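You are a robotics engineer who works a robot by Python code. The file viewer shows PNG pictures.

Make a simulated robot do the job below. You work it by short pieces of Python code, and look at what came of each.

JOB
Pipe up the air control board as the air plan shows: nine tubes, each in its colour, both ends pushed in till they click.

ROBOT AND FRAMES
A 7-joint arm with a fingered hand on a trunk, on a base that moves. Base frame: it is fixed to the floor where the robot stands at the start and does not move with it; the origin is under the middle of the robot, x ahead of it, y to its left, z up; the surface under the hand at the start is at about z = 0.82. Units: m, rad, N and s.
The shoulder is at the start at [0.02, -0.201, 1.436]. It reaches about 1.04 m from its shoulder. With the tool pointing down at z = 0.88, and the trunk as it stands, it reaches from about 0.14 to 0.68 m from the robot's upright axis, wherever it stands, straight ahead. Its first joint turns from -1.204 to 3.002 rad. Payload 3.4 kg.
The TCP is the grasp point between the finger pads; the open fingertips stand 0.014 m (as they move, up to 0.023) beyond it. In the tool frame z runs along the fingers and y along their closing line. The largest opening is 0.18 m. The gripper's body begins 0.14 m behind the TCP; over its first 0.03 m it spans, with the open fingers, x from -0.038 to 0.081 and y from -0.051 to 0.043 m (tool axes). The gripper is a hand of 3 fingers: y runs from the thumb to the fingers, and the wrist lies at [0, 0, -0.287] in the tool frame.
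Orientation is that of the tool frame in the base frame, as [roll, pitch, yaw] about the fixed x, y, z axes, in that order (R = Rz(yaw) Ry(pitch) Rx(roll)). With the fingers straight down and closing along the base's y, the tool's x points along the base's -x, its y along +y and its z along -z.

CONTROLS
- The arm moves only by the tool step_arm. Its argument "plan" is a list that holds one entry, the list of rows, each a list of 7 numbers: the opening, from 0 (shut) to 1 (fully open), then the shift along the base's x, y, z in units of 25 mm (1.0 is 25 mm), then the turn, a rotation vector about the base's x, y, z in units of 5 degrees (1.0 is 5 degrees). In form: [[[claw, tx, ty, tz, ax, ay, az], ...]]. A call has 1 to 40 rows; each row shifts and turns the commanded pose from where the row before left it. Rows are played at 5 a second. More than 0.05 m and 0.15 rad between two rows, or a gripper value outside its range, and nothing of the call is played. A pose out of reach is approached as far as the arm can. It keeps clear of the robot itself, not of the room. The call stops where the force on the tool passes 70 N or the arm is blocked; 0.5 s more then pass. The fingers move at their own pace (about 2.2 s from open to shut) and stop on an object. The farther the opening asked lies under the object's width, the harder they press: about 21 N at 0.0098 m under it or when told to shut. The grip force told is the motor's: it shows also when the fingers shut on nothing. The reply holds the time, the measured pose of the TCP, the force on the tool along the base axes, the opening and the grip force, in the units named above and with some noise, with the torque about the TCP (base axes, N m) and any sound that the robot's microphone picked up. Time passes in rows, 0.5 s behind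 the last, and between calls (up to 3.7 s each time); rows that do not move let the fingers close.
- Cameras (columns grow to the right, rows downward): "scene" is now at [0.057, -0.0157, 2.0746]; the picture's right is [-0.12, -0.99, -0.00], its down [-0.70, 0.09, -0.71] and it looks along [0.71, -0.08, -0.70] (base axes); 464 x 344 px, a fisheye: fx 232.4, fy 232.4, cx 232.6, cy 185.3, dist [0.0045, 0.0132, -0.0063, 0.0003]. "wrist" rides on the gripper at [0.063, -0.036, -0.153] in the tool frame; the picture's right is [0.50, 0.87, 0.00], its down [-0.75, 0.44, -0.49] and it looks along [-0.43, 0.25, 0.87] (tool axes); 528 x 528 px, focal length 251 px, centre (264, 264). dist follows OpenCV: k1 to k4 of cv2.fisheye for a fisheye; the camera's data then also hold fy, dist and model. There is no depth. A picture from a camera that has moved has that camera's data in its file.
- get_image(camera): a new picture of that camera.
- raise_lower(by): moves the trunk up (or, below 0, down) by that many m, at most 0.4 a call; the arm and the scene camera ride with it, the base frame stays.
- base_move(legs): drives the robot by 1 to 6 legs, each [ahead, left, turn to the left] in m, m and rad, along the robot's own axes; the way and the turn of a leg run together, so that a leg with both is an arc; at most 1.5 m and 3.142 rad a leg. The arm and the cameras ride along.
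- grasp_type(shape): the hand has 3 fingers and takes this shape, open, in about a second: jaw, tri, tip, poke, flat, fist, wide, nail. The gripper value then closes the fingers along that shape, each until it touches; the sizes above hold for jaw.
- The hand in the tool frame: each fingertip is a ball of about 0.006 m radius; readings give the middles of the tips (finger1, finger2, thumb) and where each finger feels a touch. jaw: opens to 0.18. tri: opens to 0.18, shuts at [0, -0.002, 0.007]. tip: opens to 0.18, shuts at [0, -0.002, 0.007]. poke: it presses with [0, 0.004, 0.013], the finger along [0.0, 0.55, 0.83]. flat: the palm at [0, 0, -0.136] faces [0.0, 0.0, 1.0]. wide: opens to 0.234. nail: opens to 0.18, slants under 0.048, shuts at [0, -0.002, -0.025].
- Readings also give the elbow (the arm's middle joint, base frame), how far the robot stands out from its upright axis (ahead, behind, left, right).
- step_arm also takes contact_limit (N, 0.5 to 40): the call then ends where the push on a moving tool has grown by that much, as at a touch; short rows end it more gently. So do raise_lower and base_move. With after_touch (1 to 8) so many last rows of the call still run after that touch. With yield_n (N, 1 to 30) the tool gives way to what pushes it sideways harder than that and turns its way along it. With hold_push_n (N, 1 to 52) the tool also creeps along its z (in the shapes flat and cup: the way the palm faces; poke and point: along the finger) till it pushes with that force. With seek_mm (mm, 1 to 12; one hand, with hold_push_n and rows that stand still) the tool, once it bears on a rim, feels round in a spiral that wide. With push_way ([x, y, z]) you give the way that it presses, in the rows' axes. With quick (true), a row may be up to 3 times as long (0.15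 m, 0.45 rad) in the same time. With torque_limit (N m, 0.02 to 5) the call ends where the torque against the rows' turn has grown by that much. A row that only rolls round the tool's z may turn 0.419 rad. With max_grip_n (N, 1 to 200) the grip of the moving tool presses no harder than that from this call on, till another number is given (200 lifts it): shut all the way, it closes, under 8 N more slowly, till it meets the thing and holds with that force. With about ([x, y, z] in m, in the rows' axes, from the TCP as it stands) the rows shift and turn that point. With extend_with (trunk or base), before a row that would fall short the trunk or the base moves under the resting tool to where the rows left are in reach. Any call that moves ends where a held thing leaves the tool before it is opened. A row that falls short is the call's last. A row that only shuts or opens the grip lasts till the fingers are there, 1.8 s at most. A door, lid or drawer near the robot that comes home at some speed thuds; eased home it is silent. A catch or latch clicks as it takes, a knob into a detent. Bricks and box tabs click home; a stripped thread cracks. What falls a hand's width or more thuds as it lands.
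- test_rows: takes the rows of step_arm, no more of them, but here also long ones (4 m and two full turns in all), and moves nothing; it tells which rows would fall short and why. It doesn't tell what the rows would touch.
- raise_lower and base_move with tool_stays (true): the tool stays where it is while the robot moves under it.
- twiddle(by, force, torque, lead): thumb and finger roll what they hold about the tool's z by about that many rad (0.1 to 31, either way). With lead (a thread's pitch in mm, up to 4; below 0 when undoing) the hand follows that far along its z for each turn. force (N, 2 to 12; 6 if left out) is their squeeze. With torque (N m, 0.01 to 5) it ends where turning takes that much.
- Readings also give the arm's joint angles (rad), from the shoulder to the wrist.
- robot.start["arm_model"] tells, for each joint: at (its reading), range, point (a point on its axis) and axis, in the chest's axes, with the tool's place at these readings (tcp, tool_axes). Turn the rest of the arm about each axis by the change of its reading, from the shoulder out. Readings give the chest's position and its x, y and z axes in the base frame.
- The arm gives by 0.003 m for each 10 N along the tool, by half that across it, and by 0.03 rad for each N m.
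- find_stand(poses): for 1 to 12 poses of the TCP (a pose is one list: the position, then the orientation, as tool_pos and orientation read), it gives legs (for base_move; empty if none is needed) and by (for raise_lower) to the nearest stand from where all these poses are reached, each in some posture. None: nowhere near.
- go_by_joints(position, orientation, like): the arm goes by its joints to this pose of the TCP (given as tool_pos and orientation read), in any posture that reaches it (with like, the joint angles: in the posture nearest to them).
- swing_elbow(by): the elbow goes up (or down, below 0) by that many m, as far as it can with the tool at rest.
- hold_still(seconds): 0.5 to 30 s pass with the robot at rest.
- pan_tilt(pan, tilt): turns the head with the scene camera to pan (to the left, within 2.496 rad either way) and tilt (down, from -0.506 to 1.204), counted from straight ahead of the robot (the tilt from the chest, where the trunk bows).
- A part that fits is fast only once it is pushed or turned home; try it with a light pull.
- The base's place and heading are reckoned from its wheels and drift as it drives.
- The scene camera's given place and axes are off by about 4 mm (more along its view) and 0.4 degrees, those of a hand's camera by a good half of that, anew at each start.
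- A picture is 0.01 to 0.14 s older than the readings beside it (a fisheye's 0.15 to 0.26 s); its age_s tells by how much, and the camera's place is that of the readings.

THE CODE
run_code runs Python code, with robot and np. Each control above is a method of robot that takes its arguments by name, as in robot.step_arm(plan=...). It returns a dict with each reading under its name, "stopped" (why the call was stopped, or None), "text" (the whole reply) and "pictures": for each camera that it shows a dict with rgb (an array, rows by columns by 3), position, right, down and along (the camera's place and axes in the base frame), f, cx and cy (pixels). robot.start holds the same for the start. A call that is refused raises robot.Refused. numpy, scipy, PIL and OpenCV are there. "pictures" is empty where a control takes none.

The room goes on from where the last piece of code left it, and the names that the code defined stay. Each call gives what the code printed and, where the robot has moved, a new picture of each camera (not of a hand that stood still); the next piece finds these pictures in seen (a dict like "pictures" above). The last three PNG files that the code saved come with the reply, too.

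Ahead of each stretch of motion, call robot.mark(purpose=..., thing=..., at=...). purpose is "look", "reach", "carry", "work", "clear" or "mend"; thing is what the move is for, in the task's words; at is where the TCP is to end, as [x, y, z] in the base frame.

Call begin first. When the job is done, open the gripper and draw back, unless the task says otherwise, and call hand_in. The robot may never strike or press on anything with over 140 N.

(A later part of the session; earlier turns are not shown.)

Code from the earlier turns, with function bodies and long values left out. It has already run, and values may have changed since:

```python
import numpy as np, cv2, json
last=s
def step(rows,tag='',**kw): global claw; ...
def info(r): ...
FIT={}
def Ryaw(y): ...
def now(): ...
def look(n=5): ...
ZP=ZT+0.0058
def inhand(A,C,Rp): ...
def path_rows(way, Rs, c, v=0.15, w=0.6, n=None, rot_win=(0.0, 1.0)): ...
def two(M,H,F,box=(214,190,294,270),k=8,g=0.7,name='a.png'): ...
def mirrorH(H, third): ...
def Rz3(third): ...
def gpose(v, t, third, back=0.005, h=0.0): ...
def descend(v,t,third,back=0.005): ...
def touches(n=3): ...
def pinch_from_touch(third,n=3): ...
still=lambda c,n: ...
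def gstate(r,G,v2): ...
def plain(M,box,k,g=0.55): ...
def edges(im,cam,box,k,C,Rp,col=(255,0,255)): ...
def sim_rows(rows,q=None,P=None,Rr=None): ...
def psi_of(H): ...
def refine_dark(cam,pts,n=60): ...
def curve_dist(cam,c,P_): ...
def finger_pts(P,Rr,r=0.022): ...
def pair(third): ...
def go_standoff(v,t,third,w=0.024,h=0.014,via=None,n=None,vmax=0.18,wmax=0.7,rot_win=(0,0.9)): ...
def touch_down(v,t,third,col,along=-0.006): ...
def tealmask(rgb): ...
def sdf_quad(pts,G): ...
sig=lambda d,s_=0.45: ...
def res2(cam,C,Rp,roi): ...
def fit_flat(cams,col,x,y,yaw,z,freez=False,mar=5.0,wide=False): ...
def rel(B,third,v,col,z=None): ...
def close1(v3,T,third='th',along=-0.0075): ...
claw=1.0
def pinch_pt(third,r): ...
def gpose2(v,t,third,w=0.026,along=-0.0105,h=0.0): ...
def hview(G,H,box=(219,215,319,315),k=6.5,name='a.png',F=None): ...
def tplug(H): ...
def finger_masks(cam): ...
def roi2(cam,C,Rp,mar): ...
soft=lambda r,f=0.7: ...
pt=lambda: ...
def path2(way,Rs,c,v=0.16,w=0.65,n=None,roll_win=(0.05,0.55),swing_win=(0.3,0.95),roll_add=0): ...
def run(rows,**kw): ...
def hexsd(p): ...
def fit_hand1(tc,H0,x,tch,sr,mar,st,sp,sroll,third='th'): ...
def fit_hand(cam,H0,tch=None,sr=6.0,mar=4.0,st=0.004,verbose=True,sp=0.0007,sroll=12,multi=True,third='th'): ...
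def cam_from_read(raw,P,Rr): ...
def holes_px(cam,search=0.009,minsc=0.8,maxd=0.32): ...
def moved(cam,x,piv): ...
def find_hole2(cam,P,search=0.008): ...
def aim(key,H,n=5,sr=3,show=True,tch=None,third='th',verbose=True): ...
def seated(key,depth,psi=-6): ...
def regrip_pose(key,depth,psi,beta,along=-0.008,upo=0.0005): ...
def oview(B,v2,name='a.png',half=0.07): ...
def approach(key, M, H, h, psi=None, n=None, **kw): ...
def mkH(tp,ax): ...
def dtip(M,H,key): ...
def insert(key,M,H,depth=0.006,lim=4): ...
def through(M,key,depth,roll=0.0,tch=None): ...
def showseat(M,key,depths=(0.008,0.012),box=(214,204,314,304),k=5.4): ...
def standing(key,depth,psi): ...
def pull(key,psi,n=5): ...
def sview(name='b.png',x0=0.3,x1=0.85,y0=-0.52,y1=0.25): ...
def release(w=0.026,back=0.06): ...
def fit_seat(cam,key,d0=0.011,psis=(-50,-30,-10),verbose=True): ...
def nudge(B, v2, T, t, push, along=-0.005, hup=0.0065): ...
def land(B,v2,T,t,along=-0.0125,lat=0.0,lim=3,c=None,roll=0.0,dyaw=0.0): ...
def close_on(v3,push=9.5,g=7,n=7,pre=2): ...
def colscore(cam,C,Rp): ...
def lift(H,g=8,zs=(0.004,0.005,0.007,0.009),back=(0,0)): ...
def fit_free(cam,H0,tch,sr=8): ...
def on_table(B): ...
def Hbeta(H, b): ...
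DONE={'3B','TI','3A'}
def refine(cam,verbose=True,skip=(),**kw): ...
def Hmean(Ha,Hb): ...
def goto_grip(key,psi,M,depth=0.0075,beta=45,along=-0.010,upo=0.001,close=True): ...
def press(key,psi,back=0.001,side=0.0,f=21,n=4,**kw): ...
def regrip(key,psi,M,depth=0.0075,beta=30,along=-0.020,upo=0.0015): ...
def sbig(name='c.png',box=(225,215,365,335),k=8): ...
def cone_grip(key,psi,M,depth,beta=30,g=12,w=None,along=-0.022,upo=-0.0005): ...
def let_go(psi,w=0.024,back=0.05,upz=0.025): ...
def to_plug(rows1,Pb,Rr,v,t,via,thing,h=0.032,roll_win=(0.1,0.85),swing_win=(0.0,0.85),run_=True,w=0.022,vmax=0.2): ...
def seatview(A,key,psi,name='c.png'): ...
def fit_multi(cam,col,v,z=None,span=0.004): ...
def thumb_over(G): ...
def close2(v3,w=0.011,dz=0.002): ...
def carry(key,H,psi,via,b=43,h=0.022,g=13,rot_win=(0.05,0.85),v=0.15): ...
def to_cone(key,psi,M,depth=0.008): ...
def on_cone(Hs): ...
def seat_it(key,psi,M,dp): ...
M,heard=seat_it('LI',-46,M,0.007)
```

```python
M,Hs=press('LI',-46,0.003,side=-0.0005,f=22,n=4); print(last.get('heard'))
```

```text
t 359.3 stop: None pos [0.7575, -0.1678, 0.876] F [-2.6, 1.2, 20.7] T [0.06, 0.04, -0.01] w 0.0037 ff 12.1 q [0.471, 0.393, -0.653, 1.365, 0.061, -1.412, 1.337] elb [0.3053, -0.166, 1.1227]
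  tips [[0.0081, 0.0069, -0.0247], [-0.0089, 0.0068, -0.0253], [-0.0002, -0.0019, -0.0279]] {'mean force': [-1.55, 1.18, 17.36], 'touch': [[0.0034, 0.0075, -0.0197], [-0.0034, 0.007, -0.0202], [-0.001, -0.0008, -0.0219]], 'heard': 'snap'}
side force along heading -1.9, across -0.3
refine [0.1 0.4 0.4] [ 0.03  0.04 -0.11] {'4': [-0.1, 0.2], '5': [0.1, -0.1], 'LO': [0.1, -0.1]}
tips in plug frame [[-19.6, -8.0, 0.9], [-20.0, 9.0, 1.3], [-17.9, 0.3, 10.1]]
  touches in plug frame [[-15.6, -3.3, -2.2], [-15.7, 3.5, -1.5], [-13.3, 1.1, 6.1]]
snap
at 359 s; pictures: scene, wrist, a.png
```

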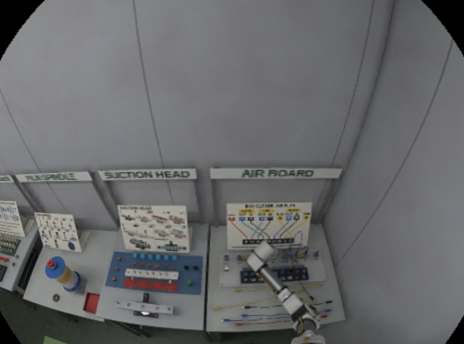

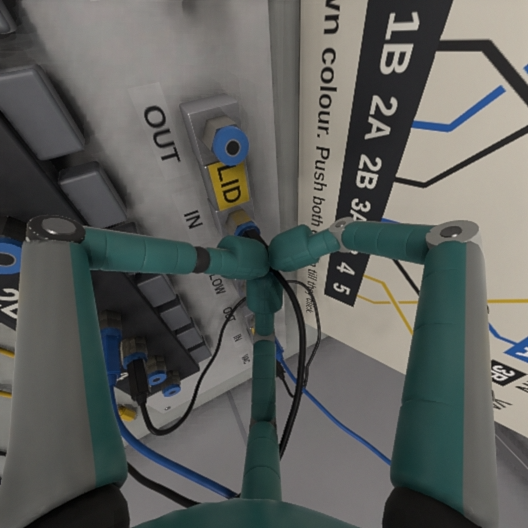

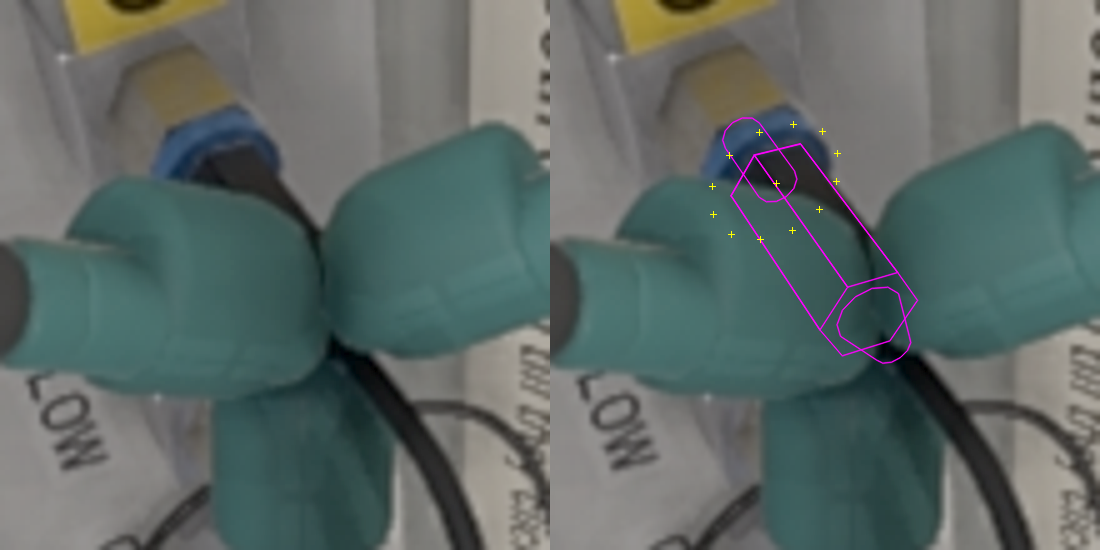

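```python
def pull(key,psi,n=5,f=3):
    robot.mark(purpose='work',thing='light pull on the plug in '+key,at=now()[0].tolist())
    r=step(still(0,n),hold_push_n=f,push_way=[0,0,1]); info(r); DONE.add(key); return standing(key,0.012,psi)
M,Hs=pull('LI',-46); S=sview()
```

```text
t 360.9 stop: None pos [0.758, -0.1702, 0.8844] F [0.8, 0.1, 1.0] T [-0.03, -0.04, 0.01] w 0.0001 ff 5.9 q [0.468, 0.4, -0.642, 1.407, 0.068, -1.454, 1.328] elb [0.3063, -0.1642, 1.1231]
  tips [[0.0073, 0.003, -0.0239], [-0.0056, 0.0033, -0.0236], [0.0008, -0.0034, -0.0268]] {'mean force': [0.36, 0.39, 4.52]}
refine [0.1 0.4 0.6] [-0.01  0.07 -0.15] {'4': [-0.2, 0.2], '5': [0.1, -0.1], 'LO': [0.1, -0.1]}
tips in plug frame [[-25.2, -5.9, 3.5], [-25.1, 7.0, 3.1], [-24.5, 0.6, 10.5]]
  touches in plug frame []
at 361 s; pictures: scene, wrist, a.png, b.png
```

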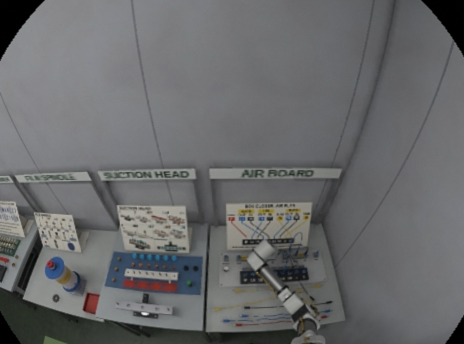

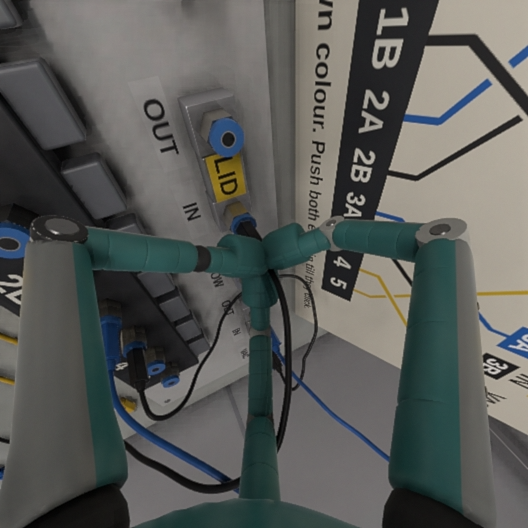

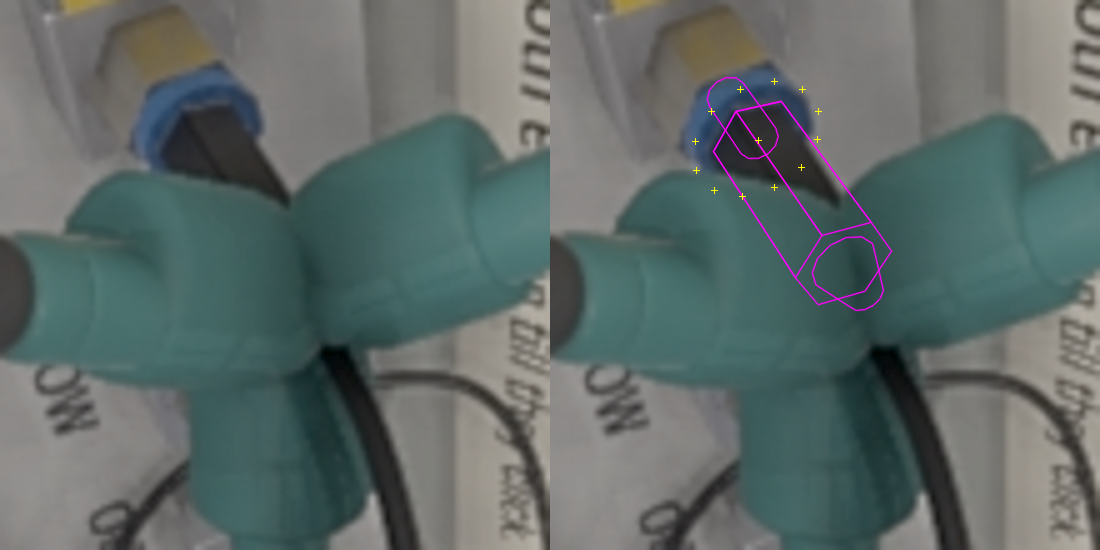

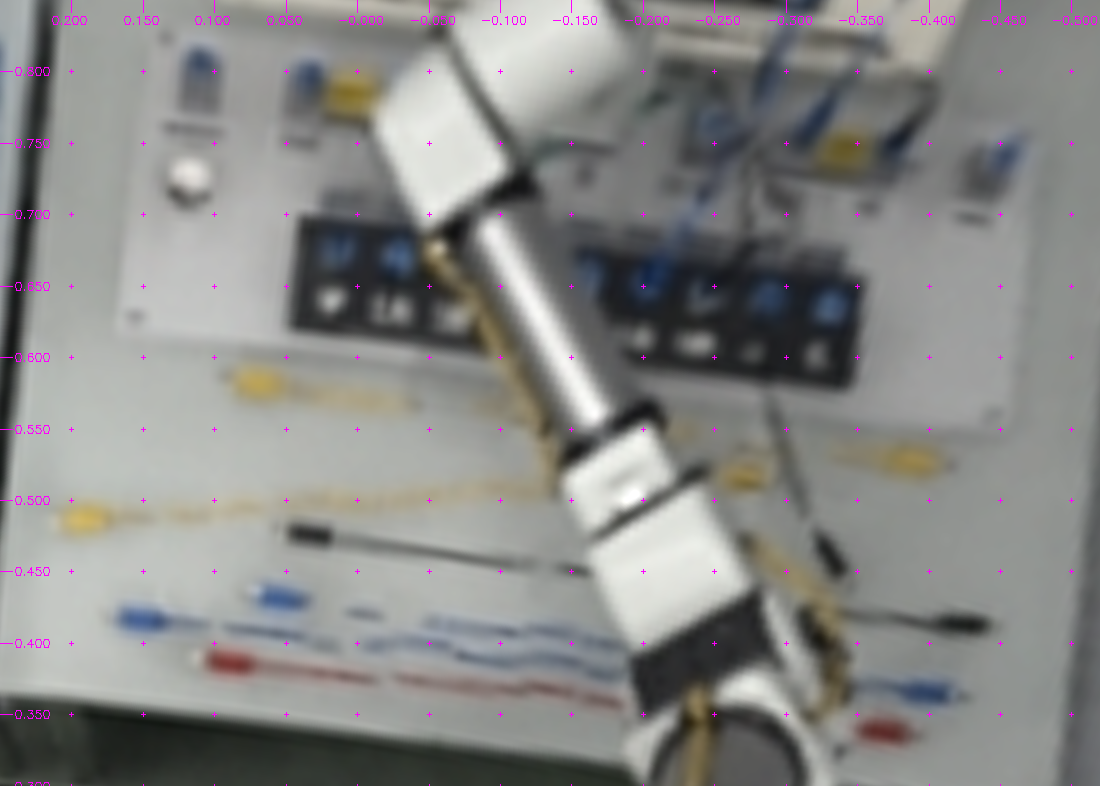

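```python
rows1,Pb,Rr=let_go(-46,back=0.055,upz=0.02)
v=np.array([0.461,-0.331,np.radians(-150),ZP]); T_=31; COL='black'
A,B,v2,T=to_plug(rows1,Pb,Rr,v,T_,[Pb+[-0.07,0.07,0.08],[0.47,-0.12,1.04],[0.43,-0.33,0.98]],'black tube for 1B, free plug',roll_win=(0.2,0.85),swing_win=(0.25,0.9)); seatview(A,'LI',-46)
```

```text
4 22
min wall gap elbow 0.063 wrist 0.209 err 0.0023 min|q6| 1.44 end q [ 0.45  0.94 -0.92  1.53  0.96 -1.78 -0.04] elb [ 0.25 -0.33  1.22]
every row is in reach
t 362.9 stop: None pos [0.7175, -0.1307, 0.9064] F [-0.2, 0.1, 0.0] T [0.0, 0.05, 0.01] w 0.0248 ff 0.1 q [0.393, 0.386, -0.641, 1.597, 0.016, -1.593, 1.365] elb [0.2816, -0.1616, 1.1099]
  tips [[0.0164, 0.009, -0.0253], [-0.0156, 0.0099, -0.0255], [-0.0003, -0.0191, -0.0251]] {}
refine [ 0.  -0.1  1.7] [ 0.04  0.1  -0.03] {'1A': [0.1, -0.2], '1B': [-0.1, 0.2], '2B': [-0.2, 0.3], 'BLOW': [0.1, -0.3], 'LO': [0.1, 0.1]}
t 368.5 stop: None pos [0.4535, -0.3383, 0.8408] F [-0.2, 0.2, 0.3] T [0.01, 0.01, 0.03] w 0.022 ff 0.1 q [0.504, 0.976, -1.009, 1.559, 1.009, -1.742, -0.003] elb [0.2461, -0.3385, 1.2334]
  tips [[0.0146, 0.0076, -0.0247], [-0.0149, 0.0077, -0.0248], [0.0001, -0.0176, -0.0242]] {}
plug [ 0.4626 -0.3319] -127.4 e 0.21 tips(al,lat,up) mm [[-12.7, -11.5, 31.8], [-1.6, 15.9, 31.8], [13.0, -6.4, 44.3]]
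LI depth 11.5 mm psi -45 tilt [-3.5 -1.3] e 0.61
at 368 s; pictures: scene, wrist, b.png, a.png, c.png
```

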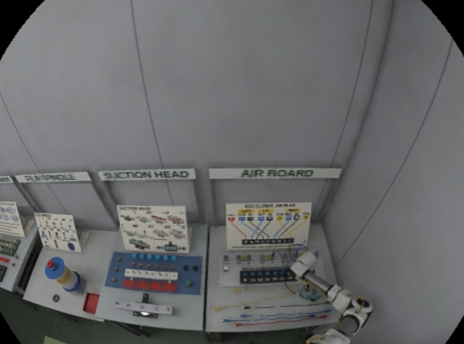

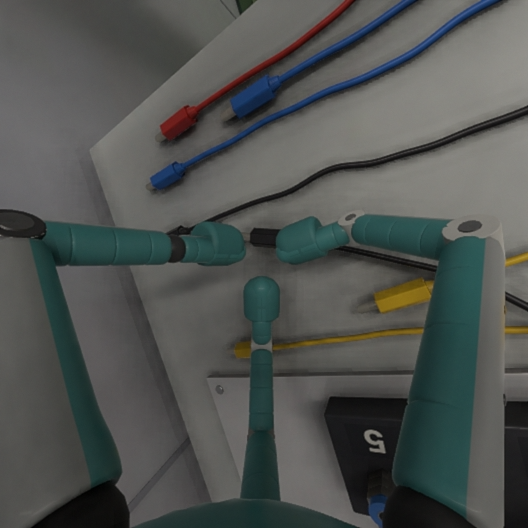

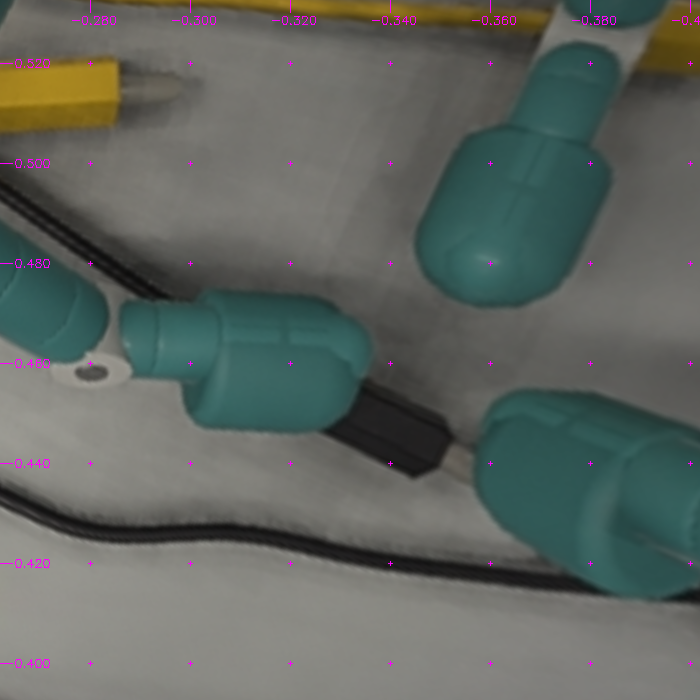

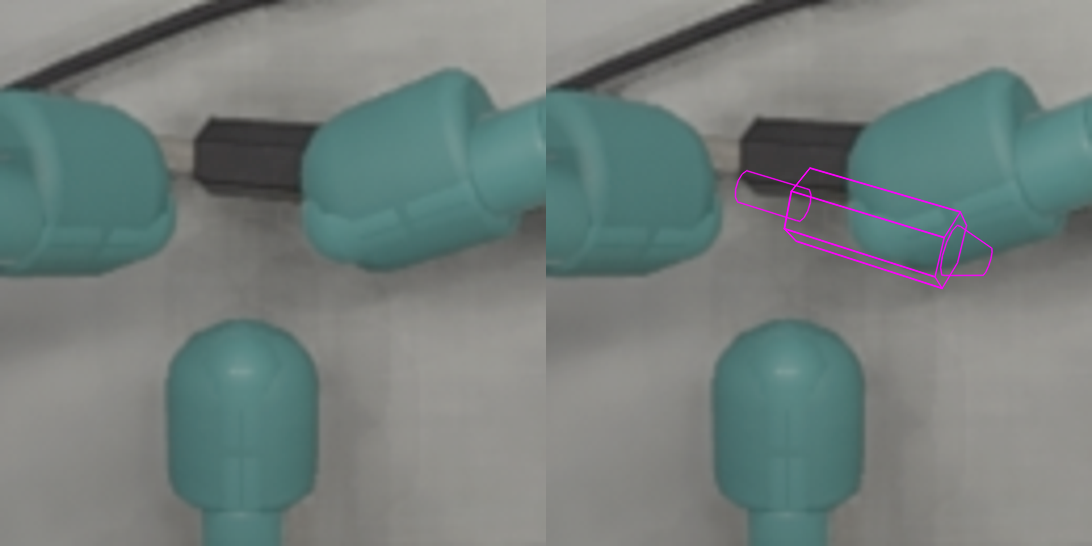

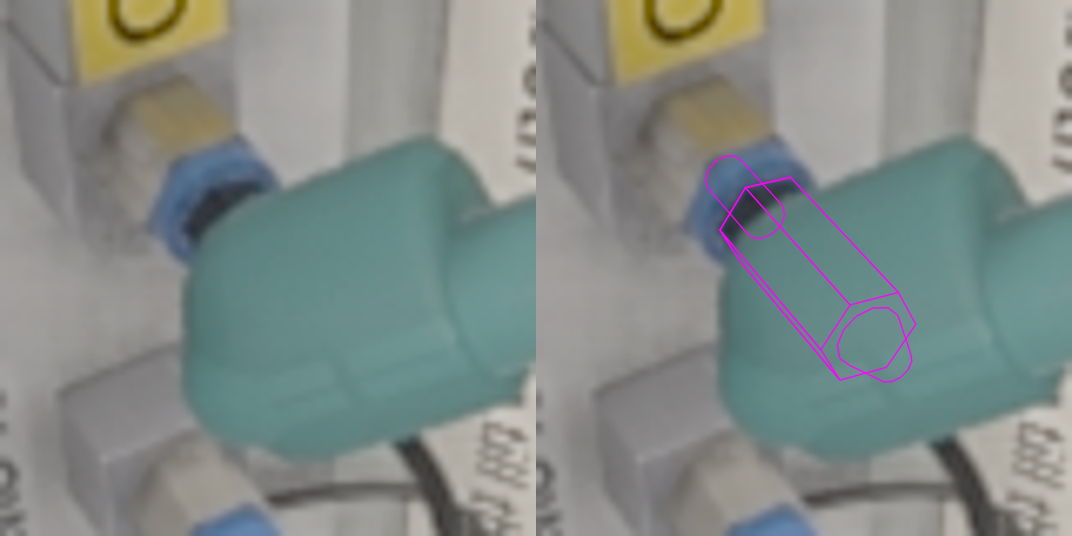

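```python
v2,T=rel(B,'th',np.array([0.4505,-0.337,np.radians(-118),ZP]),None); hview(B,inhand(B,v2[[0,1,3]],Ryaw(v2[2])),box=(204,200,334,330),k=4.2,name='b.png')
def lower_to(B,v2,t,h=0.011,roll=0.0,along=-0.012):
    Pg,Rg=gpose2(v2,t,'th',0.022,along=along,h=h); P,Rr=B['tool']
    rows=path_rows([P,Pg+[0,0,(P[2]-Pg[2])*0.7],Pg],[Rr,Rg],claw,v=0.07,w=0.55,rot_win=(0,0.85)); sim_rows(rows); r=step(rows); info(r)
    B=look(4); v2,T=rel(B,'th',v2,None); oview(B,v2,'c.png'); hview(B,inhand(B,v2[[0,1,3]],Ryaw(v2[2])),box=(204,200,334,330),k=4.2); return B,v2,T
if np.linalg.norm(v2[:2]-[0.4505,-0.337])<0.004: B,v2,T=lower_to(B,v2,28,h=0.013)
```

```text
plug [ 0.4491 -0.3353] -116.9 e 0.19 tips(al,lat,up) mm [[-23.7, 1.5, 31.8], [-7.8, 26.4, 31.8], [2.5, 1.8, 44.3]]
min wall gap elbow 0.069 wrist 0.212 err 0.0002 min|q6| 1.54 end q [ 0.43  1.08 -1.15  1.76  0.76 -1.54 -0.32] elb [ 0.22 -0.36  1.25]
t 370.5 stop: None pos [0.4462, -0.3414, 0.8229] F [0.1, 0.0, 0.1] T [0.01, 0.02, -0.03] w 0.022 ff 0.0 q [0.417, 1.082, -1.138, 1.782, 0.75, -1.553, -0.316] elb [0.2125, -0.3583, 1.2528]
  tips [[0.0146, 0.0076, -0.0247], [-0.0149, 0.0077, -0.0248], [0.0001, -0.0176, -0.0242]] {}
plug [ 0.4495 -0.3359] -117.4 e 0.34 tips(al,lat,up) mm [[-12.2, -16.1, 16.4], [-12.6, 13.4, 16.4], [10.2, -1.4, 27.8]]
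at 371 s; pictures: scene, wrist, b.png, c.png, a.png
```

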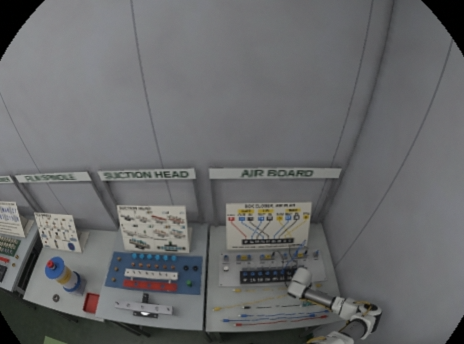

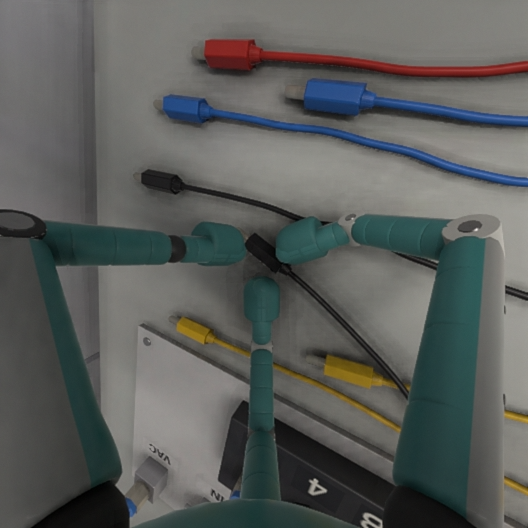

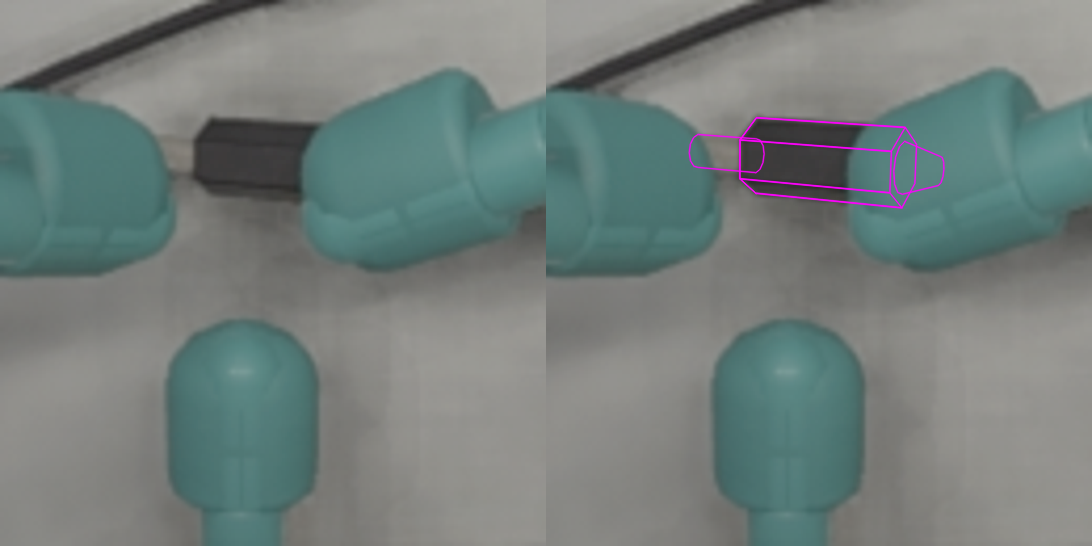

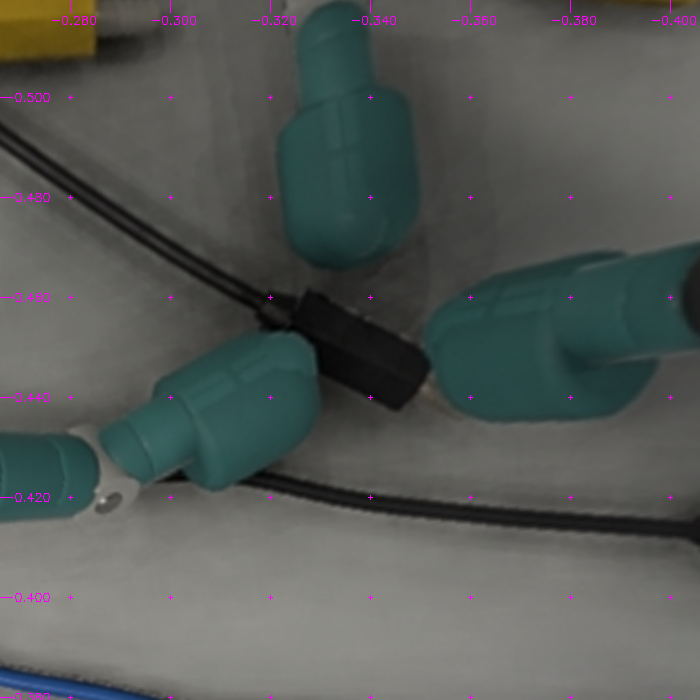

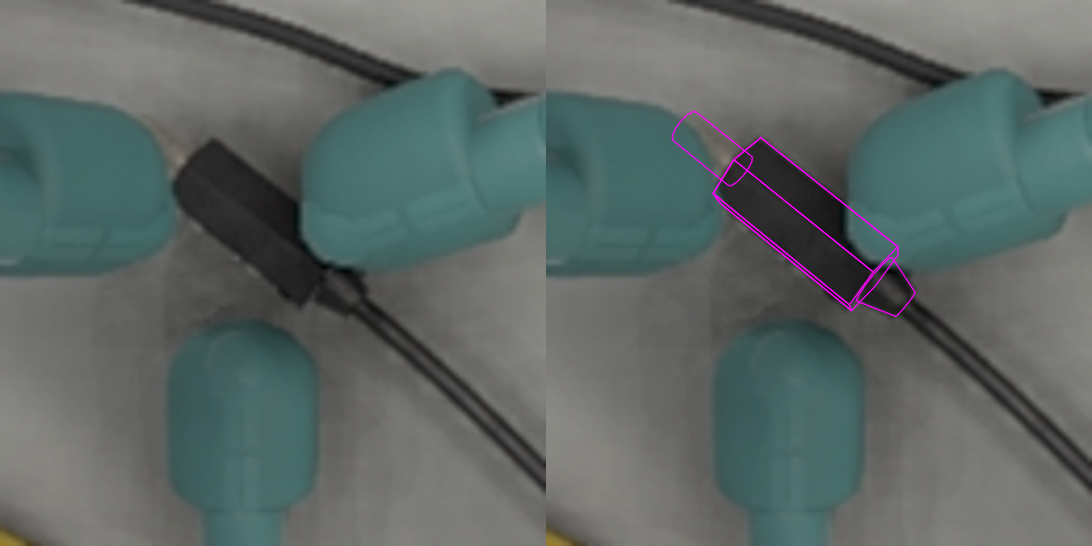

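```python
def pick(B,v2,T,t=28,roll=0.0,along=-0.012):
    B3,v4,T4=land(B,v2,T,t,lim=3.5,along=along,roll=roll); B3=on_table(B3); v4,T4=rel(B3,'th',v4,None)
    if abs(T4[:2,1].mean())<0.002 and T4[:2,2].max()<0.0055 and -0.0155<T4[:2,0].mean()<-0.008:
        dz=0.002+(0.001 if last['ft_force'][2]<1.0 else 0); G,H=close2(v4,dz=dz); return G,H,v4,T4
    print('not closed'); return B3,None,v4,T4
G,H,v4,T4=pick(B,v2,T,28,roll=-1.0)
```

```text
t 372.4 stop: stopped in row 7: the force on the tool changed by as much as was asked; the commanded pose now lies on the row's line, as far along as the tool got pos [0.4486, -0.3429, 0.8115] F [1.0, -0.6, 0.9] T [0.05, -0.01, -0.02] w 0.0219 ff 0.1 q [0.419, 1.054, -1.141, 1.73, 0.754, -1.539, -0.332] elb [0.2206, -0.3547, 1.2439]
  tips [[0.015, 0.0084, -0.0248], [-0.0134, 0.0091, -0.0251], [0.0001, -0.0176, -0.0242]] {'touch': [None, [-0.0198, 0.0159, -0.0189], None], 'stopped in row 7': "the force on the tool changed by as much as was asked; the commanded pose now lies on the row's line, as far along as the tool got"}
plug [ 0.4486 -0.3352] -117.2 e 0.32 tips(al,lat,up) mm [[-12.8, -13.5, 3.2], [-13.4, 14.9, 2.7], [10.5, 1.5, 14.6]]
dz 0.2
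plug [ 0.4486 -0.3353] -117.2 e 0.33 tips(al,lat,up) mm [[-12.8, -13.6, 3.4], [-13.5, 14.8, 2.9], [10.5, 1.4, 14.8]]
t 373.8 stop: None pos [0.4477, -0.3429, 0.8101] F [-0.4, 0.3, 6.2] T [0.07, 0.01, -0.02] w 0.0145 ff 8.9 q [0.417, 1.052, -1.141, 1.728, 0.752, -1.539, -0.33] elb [0.2177, -0.3533, 1.2417]
  tips [[0.0121, 0.005, -0.0252], [-0.0106, 0.005, -0.0244], [0.0004, -0.0102, -0.0278]] {'mean force': [-0.26, -0.11, 6.9], 'touch': [[0.0073, 0.0057, -0.0205], [-0.0057, 0.0059, -0.021], [-0.0011, -0.0085, -0.0199]]}
  tips [[-10.1, -11.2, 3.4], [-9.6, 11.5, 2.3], [2.1, 0.6, 12.6]] touch [[-8.5, -6.5, -1.2], [-8.9, 6.5, -1.0], [4.4, 2.0, 4.8]]
thumb touch above fingers mm [6.  5.9]
at 374 s; pictures: scene, wrist, a.png
```

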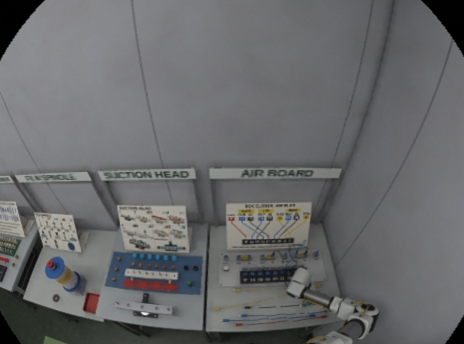

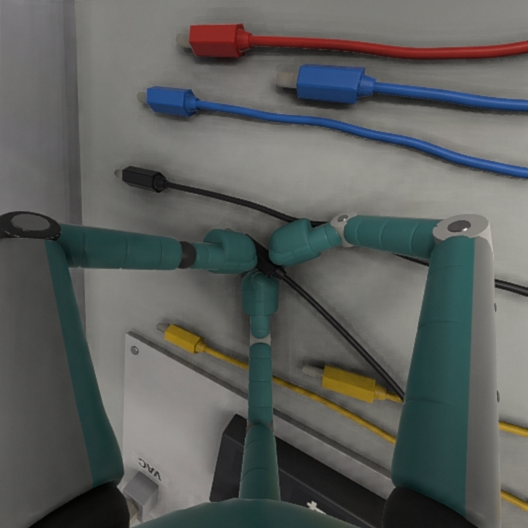

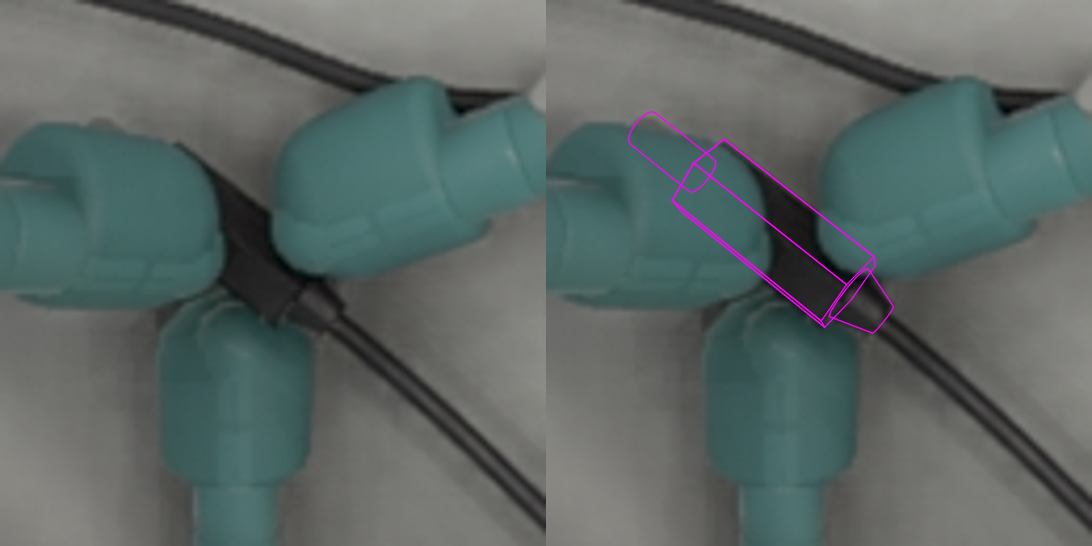

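```python
robot.mark(purpose='carry',thing='black tube plug to port 1B',at=(FIT['1B']+[0.01,-0.008,0.015]).tolist())
G,H=lift(H,g=9,zs=(0.004,0.007,0.010,0.013,0.014),back=(0.005,0.012))
```

```text
t 375.4 stop: None pos [0.4521, -0.3296, 0.8535] F [-0.9, 0.6, -0.2] T [0.0, 0.01, -0.02] w 0.0087 ff 8.7 q [0.445, 1.098, -1.107, 1.848, 0.798, -1.635, -0.307] elb [0.219, -0.3616, 1.2585]
  tips [[0.0116, 0.0041, -0.0255], [-0.0107, 0.0047, -0.0248], [-0.0008, -0.0061, -0.0279]] {'touch': [[0.0075, 0.0048, -0.0202], [-0.0066, 0.0049, -0.0198], [-0.0007, -0.0045, -0.021]]}
shift [ 1.5  0.8 -2.5] rot [ 5.5 13.3  0. ] e 0.30 axis [-0.018 -0.751  0.66 ] beta 48.7 tip [ -0.5 -22.    2.4] touch [[-9.2, -7.4, 0.1], [-8.8, 6.6, -1.8], [-2.6, 1.4, 5.9]]
at 375 s; pictures: scene, wrist, a.png
```

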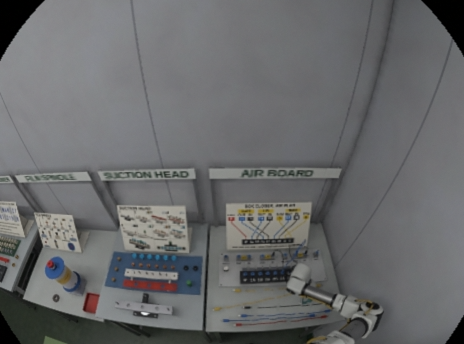

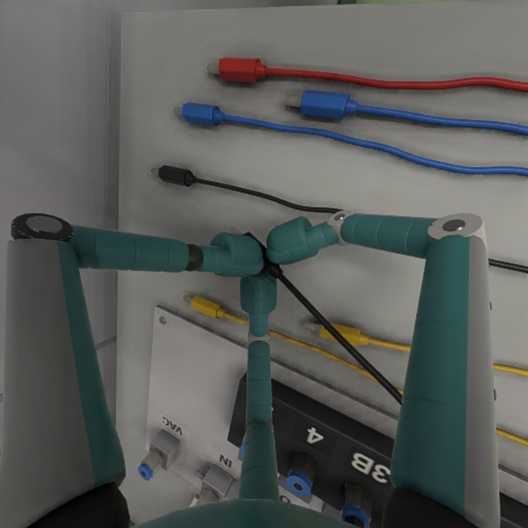

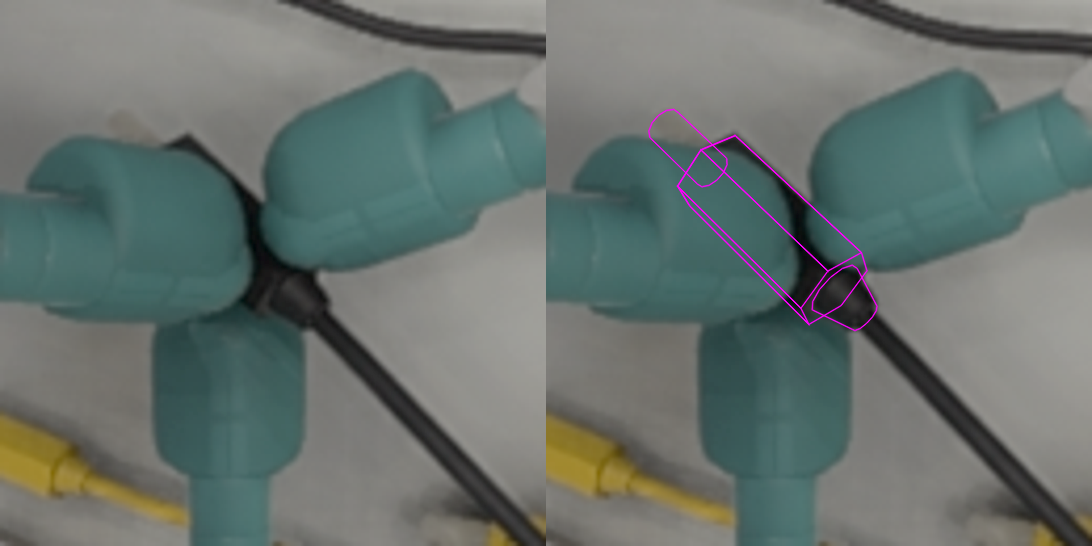

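```python
P=now()[0]
M,H=carry('1B',H,-38,[P+[-0.01,0.08,0.13],[0.48,0.0,1.03]],b=44,rot_win=(0.0,0.8)); S=sbig()
```

```text
29 [ 0.659 -0.073  0.906]
min wall gap elbow 0.024 wrist 0.251 err 0.0002 min|q6| 1.46 end q [ 0.32  0.6  -1.04  1.84 -0.2  -1.48  1.62] elb [ 0.24 -0.23  1.12]
every row is in reach
t 381.5 stop: None pos [0.6625, -0.075, 0.909] F [-1.1, -1.0, -0.5] T [0.01, 0.02, 0.03] w 0.0075 ff 12.8 q [0.318, 0.606, -1.031, 1.847, -0.195, -1.482, 1.616] elb [0.239, -0.231, 1.1256]
  tips [[0.0116, 0.0041, -0.0255], [-0.0107, 0.0047, -0.0248], [-0.0003, -0.005, -0.0283]] {'touch': [[0.006, 0.0055, -0.0199], [-0.0057, 0.0053, -0.02], [0.0002, -0.0034, -0.0221]]}
refine [-1.2  0.2  2.5] [0.35 0.17 0.13] {'P': [0.2, 0.4], '1A': [0.2, -0.0], '1B': [0.1, -0.1], '2B': [-0.2, 0.1], 'GO': [0.1, -0.7], 'GI': [-0.1, 0.2], 'LO': [-0.3, 0.3]}
shift [-0.1 -0.1 -0.3] rot [ 5.3  2.9 -1.9] e 0.40 axis [ 0.006 -0.654  0.756] beta 40.8 tip [  0.3 -18.7   5.6] touch [[-9.2, -6.2, -0.4], [-9.2, 5.3, -2.5], [-5.1, 1.2, 6.4]]
tip-F mm [ 5.7  0.4 24.6] axis tilt deg [ 3.3 -0.1]
at 382 s; pictures: scene, wrist, a.png, c.png
```

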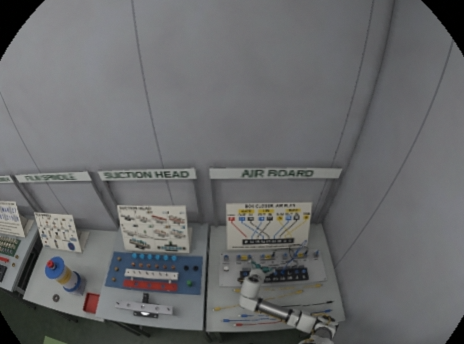

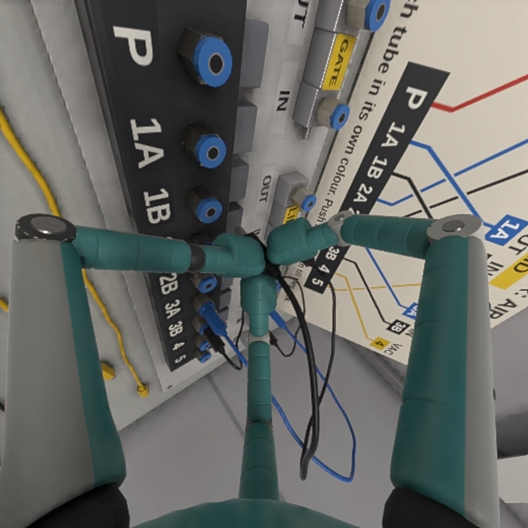

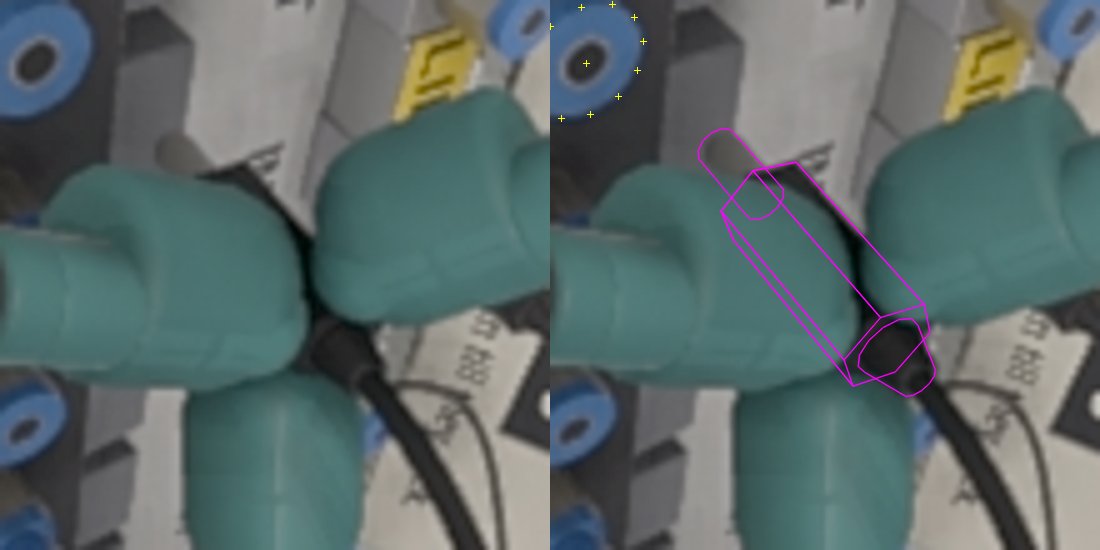

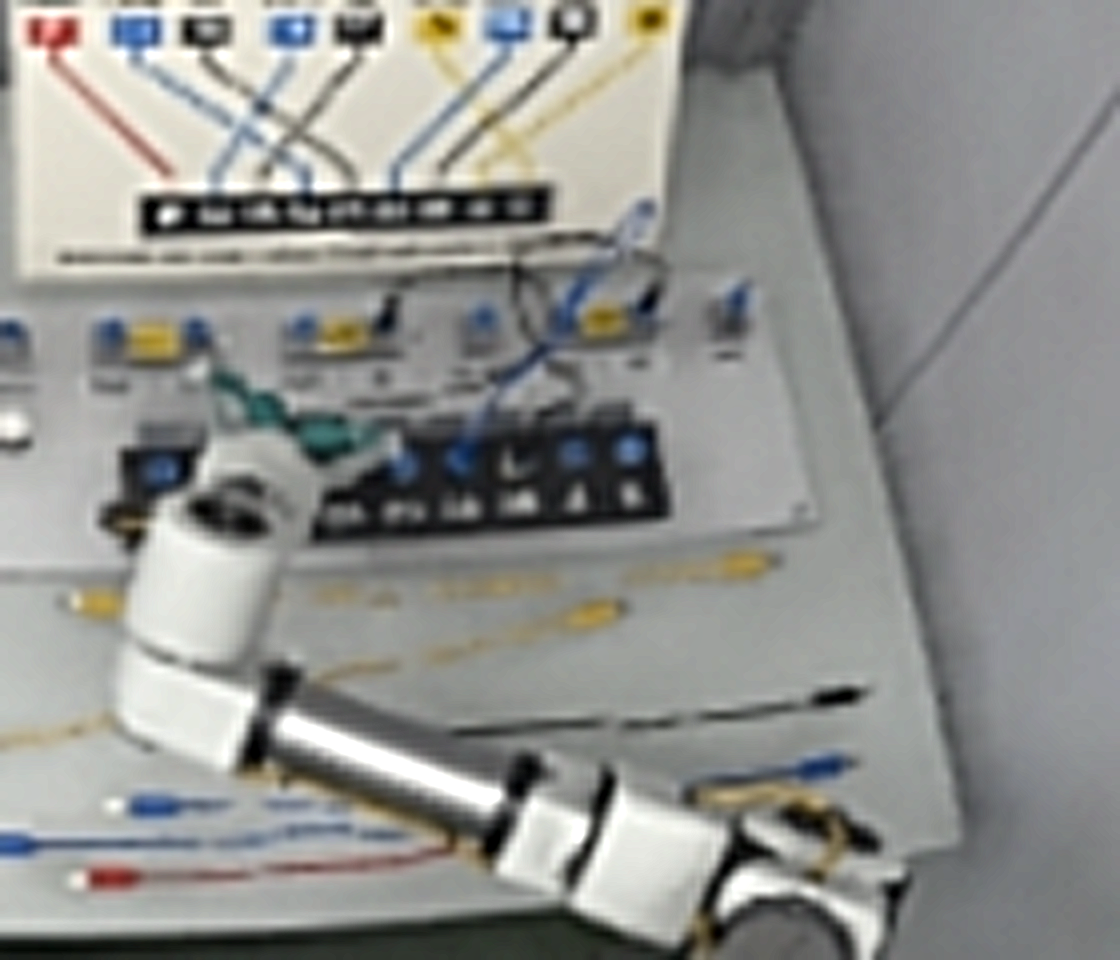

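```python
r=approach('1B',M,H,0.004); H_=H; M,H,F,d=aim('1B',H,sr=3); dtip(M,H_,'1B');
```

```text
t 383.0 stop: None pos [0.6572, -0.0741, 0.8884] F [-0.2, 0.0, 0.7] T [-0.04, 0.0, -0.04] w 0.0076 ff 13.0 q [0.332, 0.597, -1.042, 1.815, -0.134, -1.485, 1.597] elb [0.2451, -0.228, 1.1275]
  tips [[0.0116, 0.0041, -0.0255], [-0.0107, 0.0047, -0.0248], [-0.0003, -0.0049, -0.0295]] {'touch': [[0.0063, 0.0053, -0.0203], [-0.0058, 0.0053, -0.0204], [0.0005, -0.0036, -0.0221]]}
refine [-0.4  0.6  0.3] [0.34 0.14 0.09] {'P': [0.1, 0.4], '1A': [0.1, 0.0], '1B': [0.2, -0.3], '2B': [-0.5, 0.2], 'GO': [0.0, -0.2], 'GI': [-0.0, 0.0]}
shift [-0.3 -0.4  0.1] rot [-11.5   0.8  -1.1] e 0.58 axis [ 0.024 -0.642  0.767] beta 39.9 tip [  1.1 -18.2   5.6] touch [[-8.9, -6.0, -1.4], [-9.3, 6.1, -1.3], [-4.8, -0.1, 6.6]]
tip-F mm [0.2 1.2 5.5] axis tilt deg [1.  0.4]
tip-F mm [-0.6  0.7  5.2] tilt [-0.3  0. ]
at 383 s; pictures: scene, wrist, a.png
```

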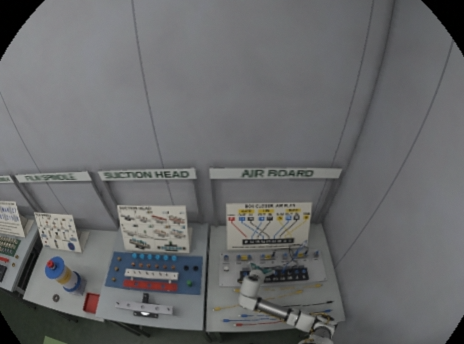

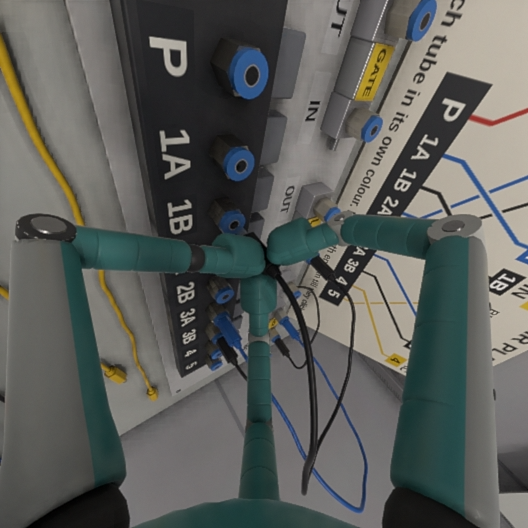

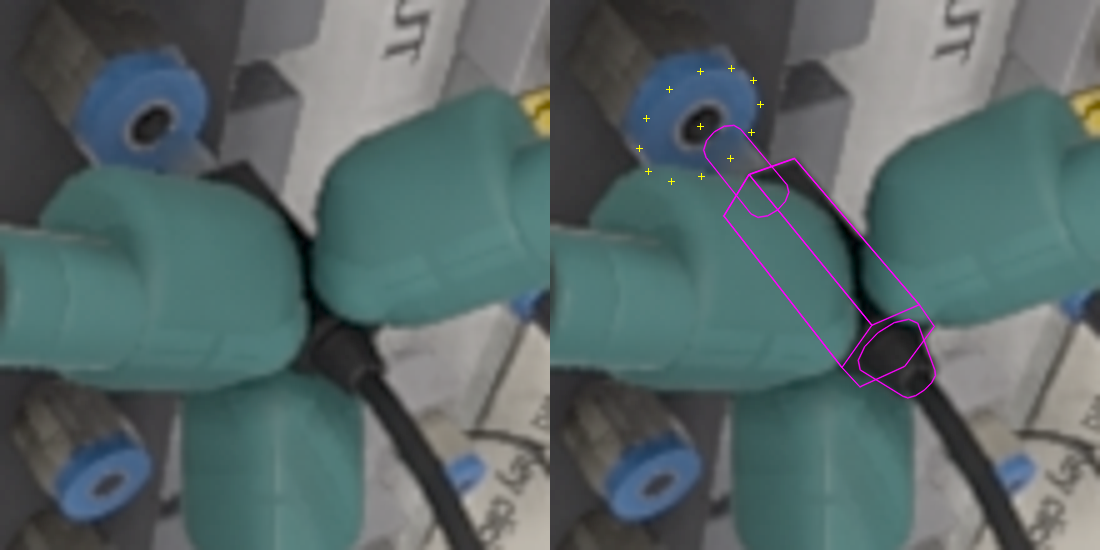

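```python
def to_cone(key,psi,M,depth=0.0075):
    M,Pg=regrip(key,psi,M,depth=depth,beta=30,along=-0.0225,upo=0.0); dp,pz=fit_seat(M,key,depth,psis=(psi-20,psi,psi+20)); return M,dp
H=Hmean(H_,H_); M,d=insert('1B',M,H,depth=0.0115,lim=8.5); showseat(M,'1B',(0.005,0.008))
if d[2]<-0.005: M,dp=to_cone('1B',-38,M)
```

```text
tip-F mm [-0.6  0.7  5.2] tilt [-0.3  0. ]
t 384.9 stop: None pos [0.6574, -0.073, 0.8745] F [0.4, 0.4, 7.5] T [0.05, 0.05, -0.02] w 0.0079 ff 12.8 q [0.323, 0.585, -1.044, 1.775, -0.15, -1.45, 1.609] elb [0.2388, -0.2253, 1.121]
  tips [[0.0111, 0.0046, -0.0245], [-0.0108, 0.0064, -0.0248], [-0.0004, -0.0049, -0.0286]] {'touch': [[0.0053, 0.0073, -0.0204], [-0.0061, 0.0069, -0.0202], [0.0013, -0.0032, -0.0224]]}
refine [-1.   0.6  2. ] [0.29 0.08 0.07] {'P': [0.2, 0.3], '1A': [0.2, -0.1], '2A': [-0.2, 0.1], '2B': [-0.2, 0.2], 'GO': [-0.0, -0.3], 'GI': [0.0, 0.0]}
tip-F mm [ 0.   1.4 -8.1] tilt [-0.1  0.1]
touch-F [[5.1, 4.5, 28.6], [-1.0, -5.1, 28.2], [-4.9, 5.9, 23.3]] centre [-0.3  1.7 26.7]
min wall gap elbow 0.210 wrist 0.483 err 0.0000 min|q6| 1.44 end q [ 0.39  0.54 -0.93  1.78  0.1  -1.58  1.55] elb [ 0.26 -0.21  1.12]
t 386.3 stop: None pos [0.6532, -0.0742, 0.8826] F [-0.1, -1.0, -0.2] T [-0.01, 0.01, -0.02] w 0.0175 ff 0.1 q [0.367, 0.545, -0.934, 1.794, 0.084, -1.583, 1.56] elb [0.2613, -0.2106, 1.1228]
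  tips [[0.0127, 0.0086, -0.0246], [-0.0129, 0.0091, -0.0247], [0.0, -0.014, -0.0256]] {}
refine [-0.2  1.6  0.7] [ 0.27 -0.02 -0.01] {'P': [0.1, -0.0], '1A': [0.1, -0.1], '2A': [-0.3, 0.2], 'GI': [0.1, -0.1]}
tips in plug frame [[-22.1, -12.0, -2.7], [-22.6, 13.6, -3.0], [-11.7, 0.7, 17.4]]
  touches in plug frame []
left [0.1 0.9 1.2]
1B depth 2.9 mm psi -36 tilt [-5.9 -0.5] e 0.35
at 386 s; pictures: scene, wrist, a.png
```

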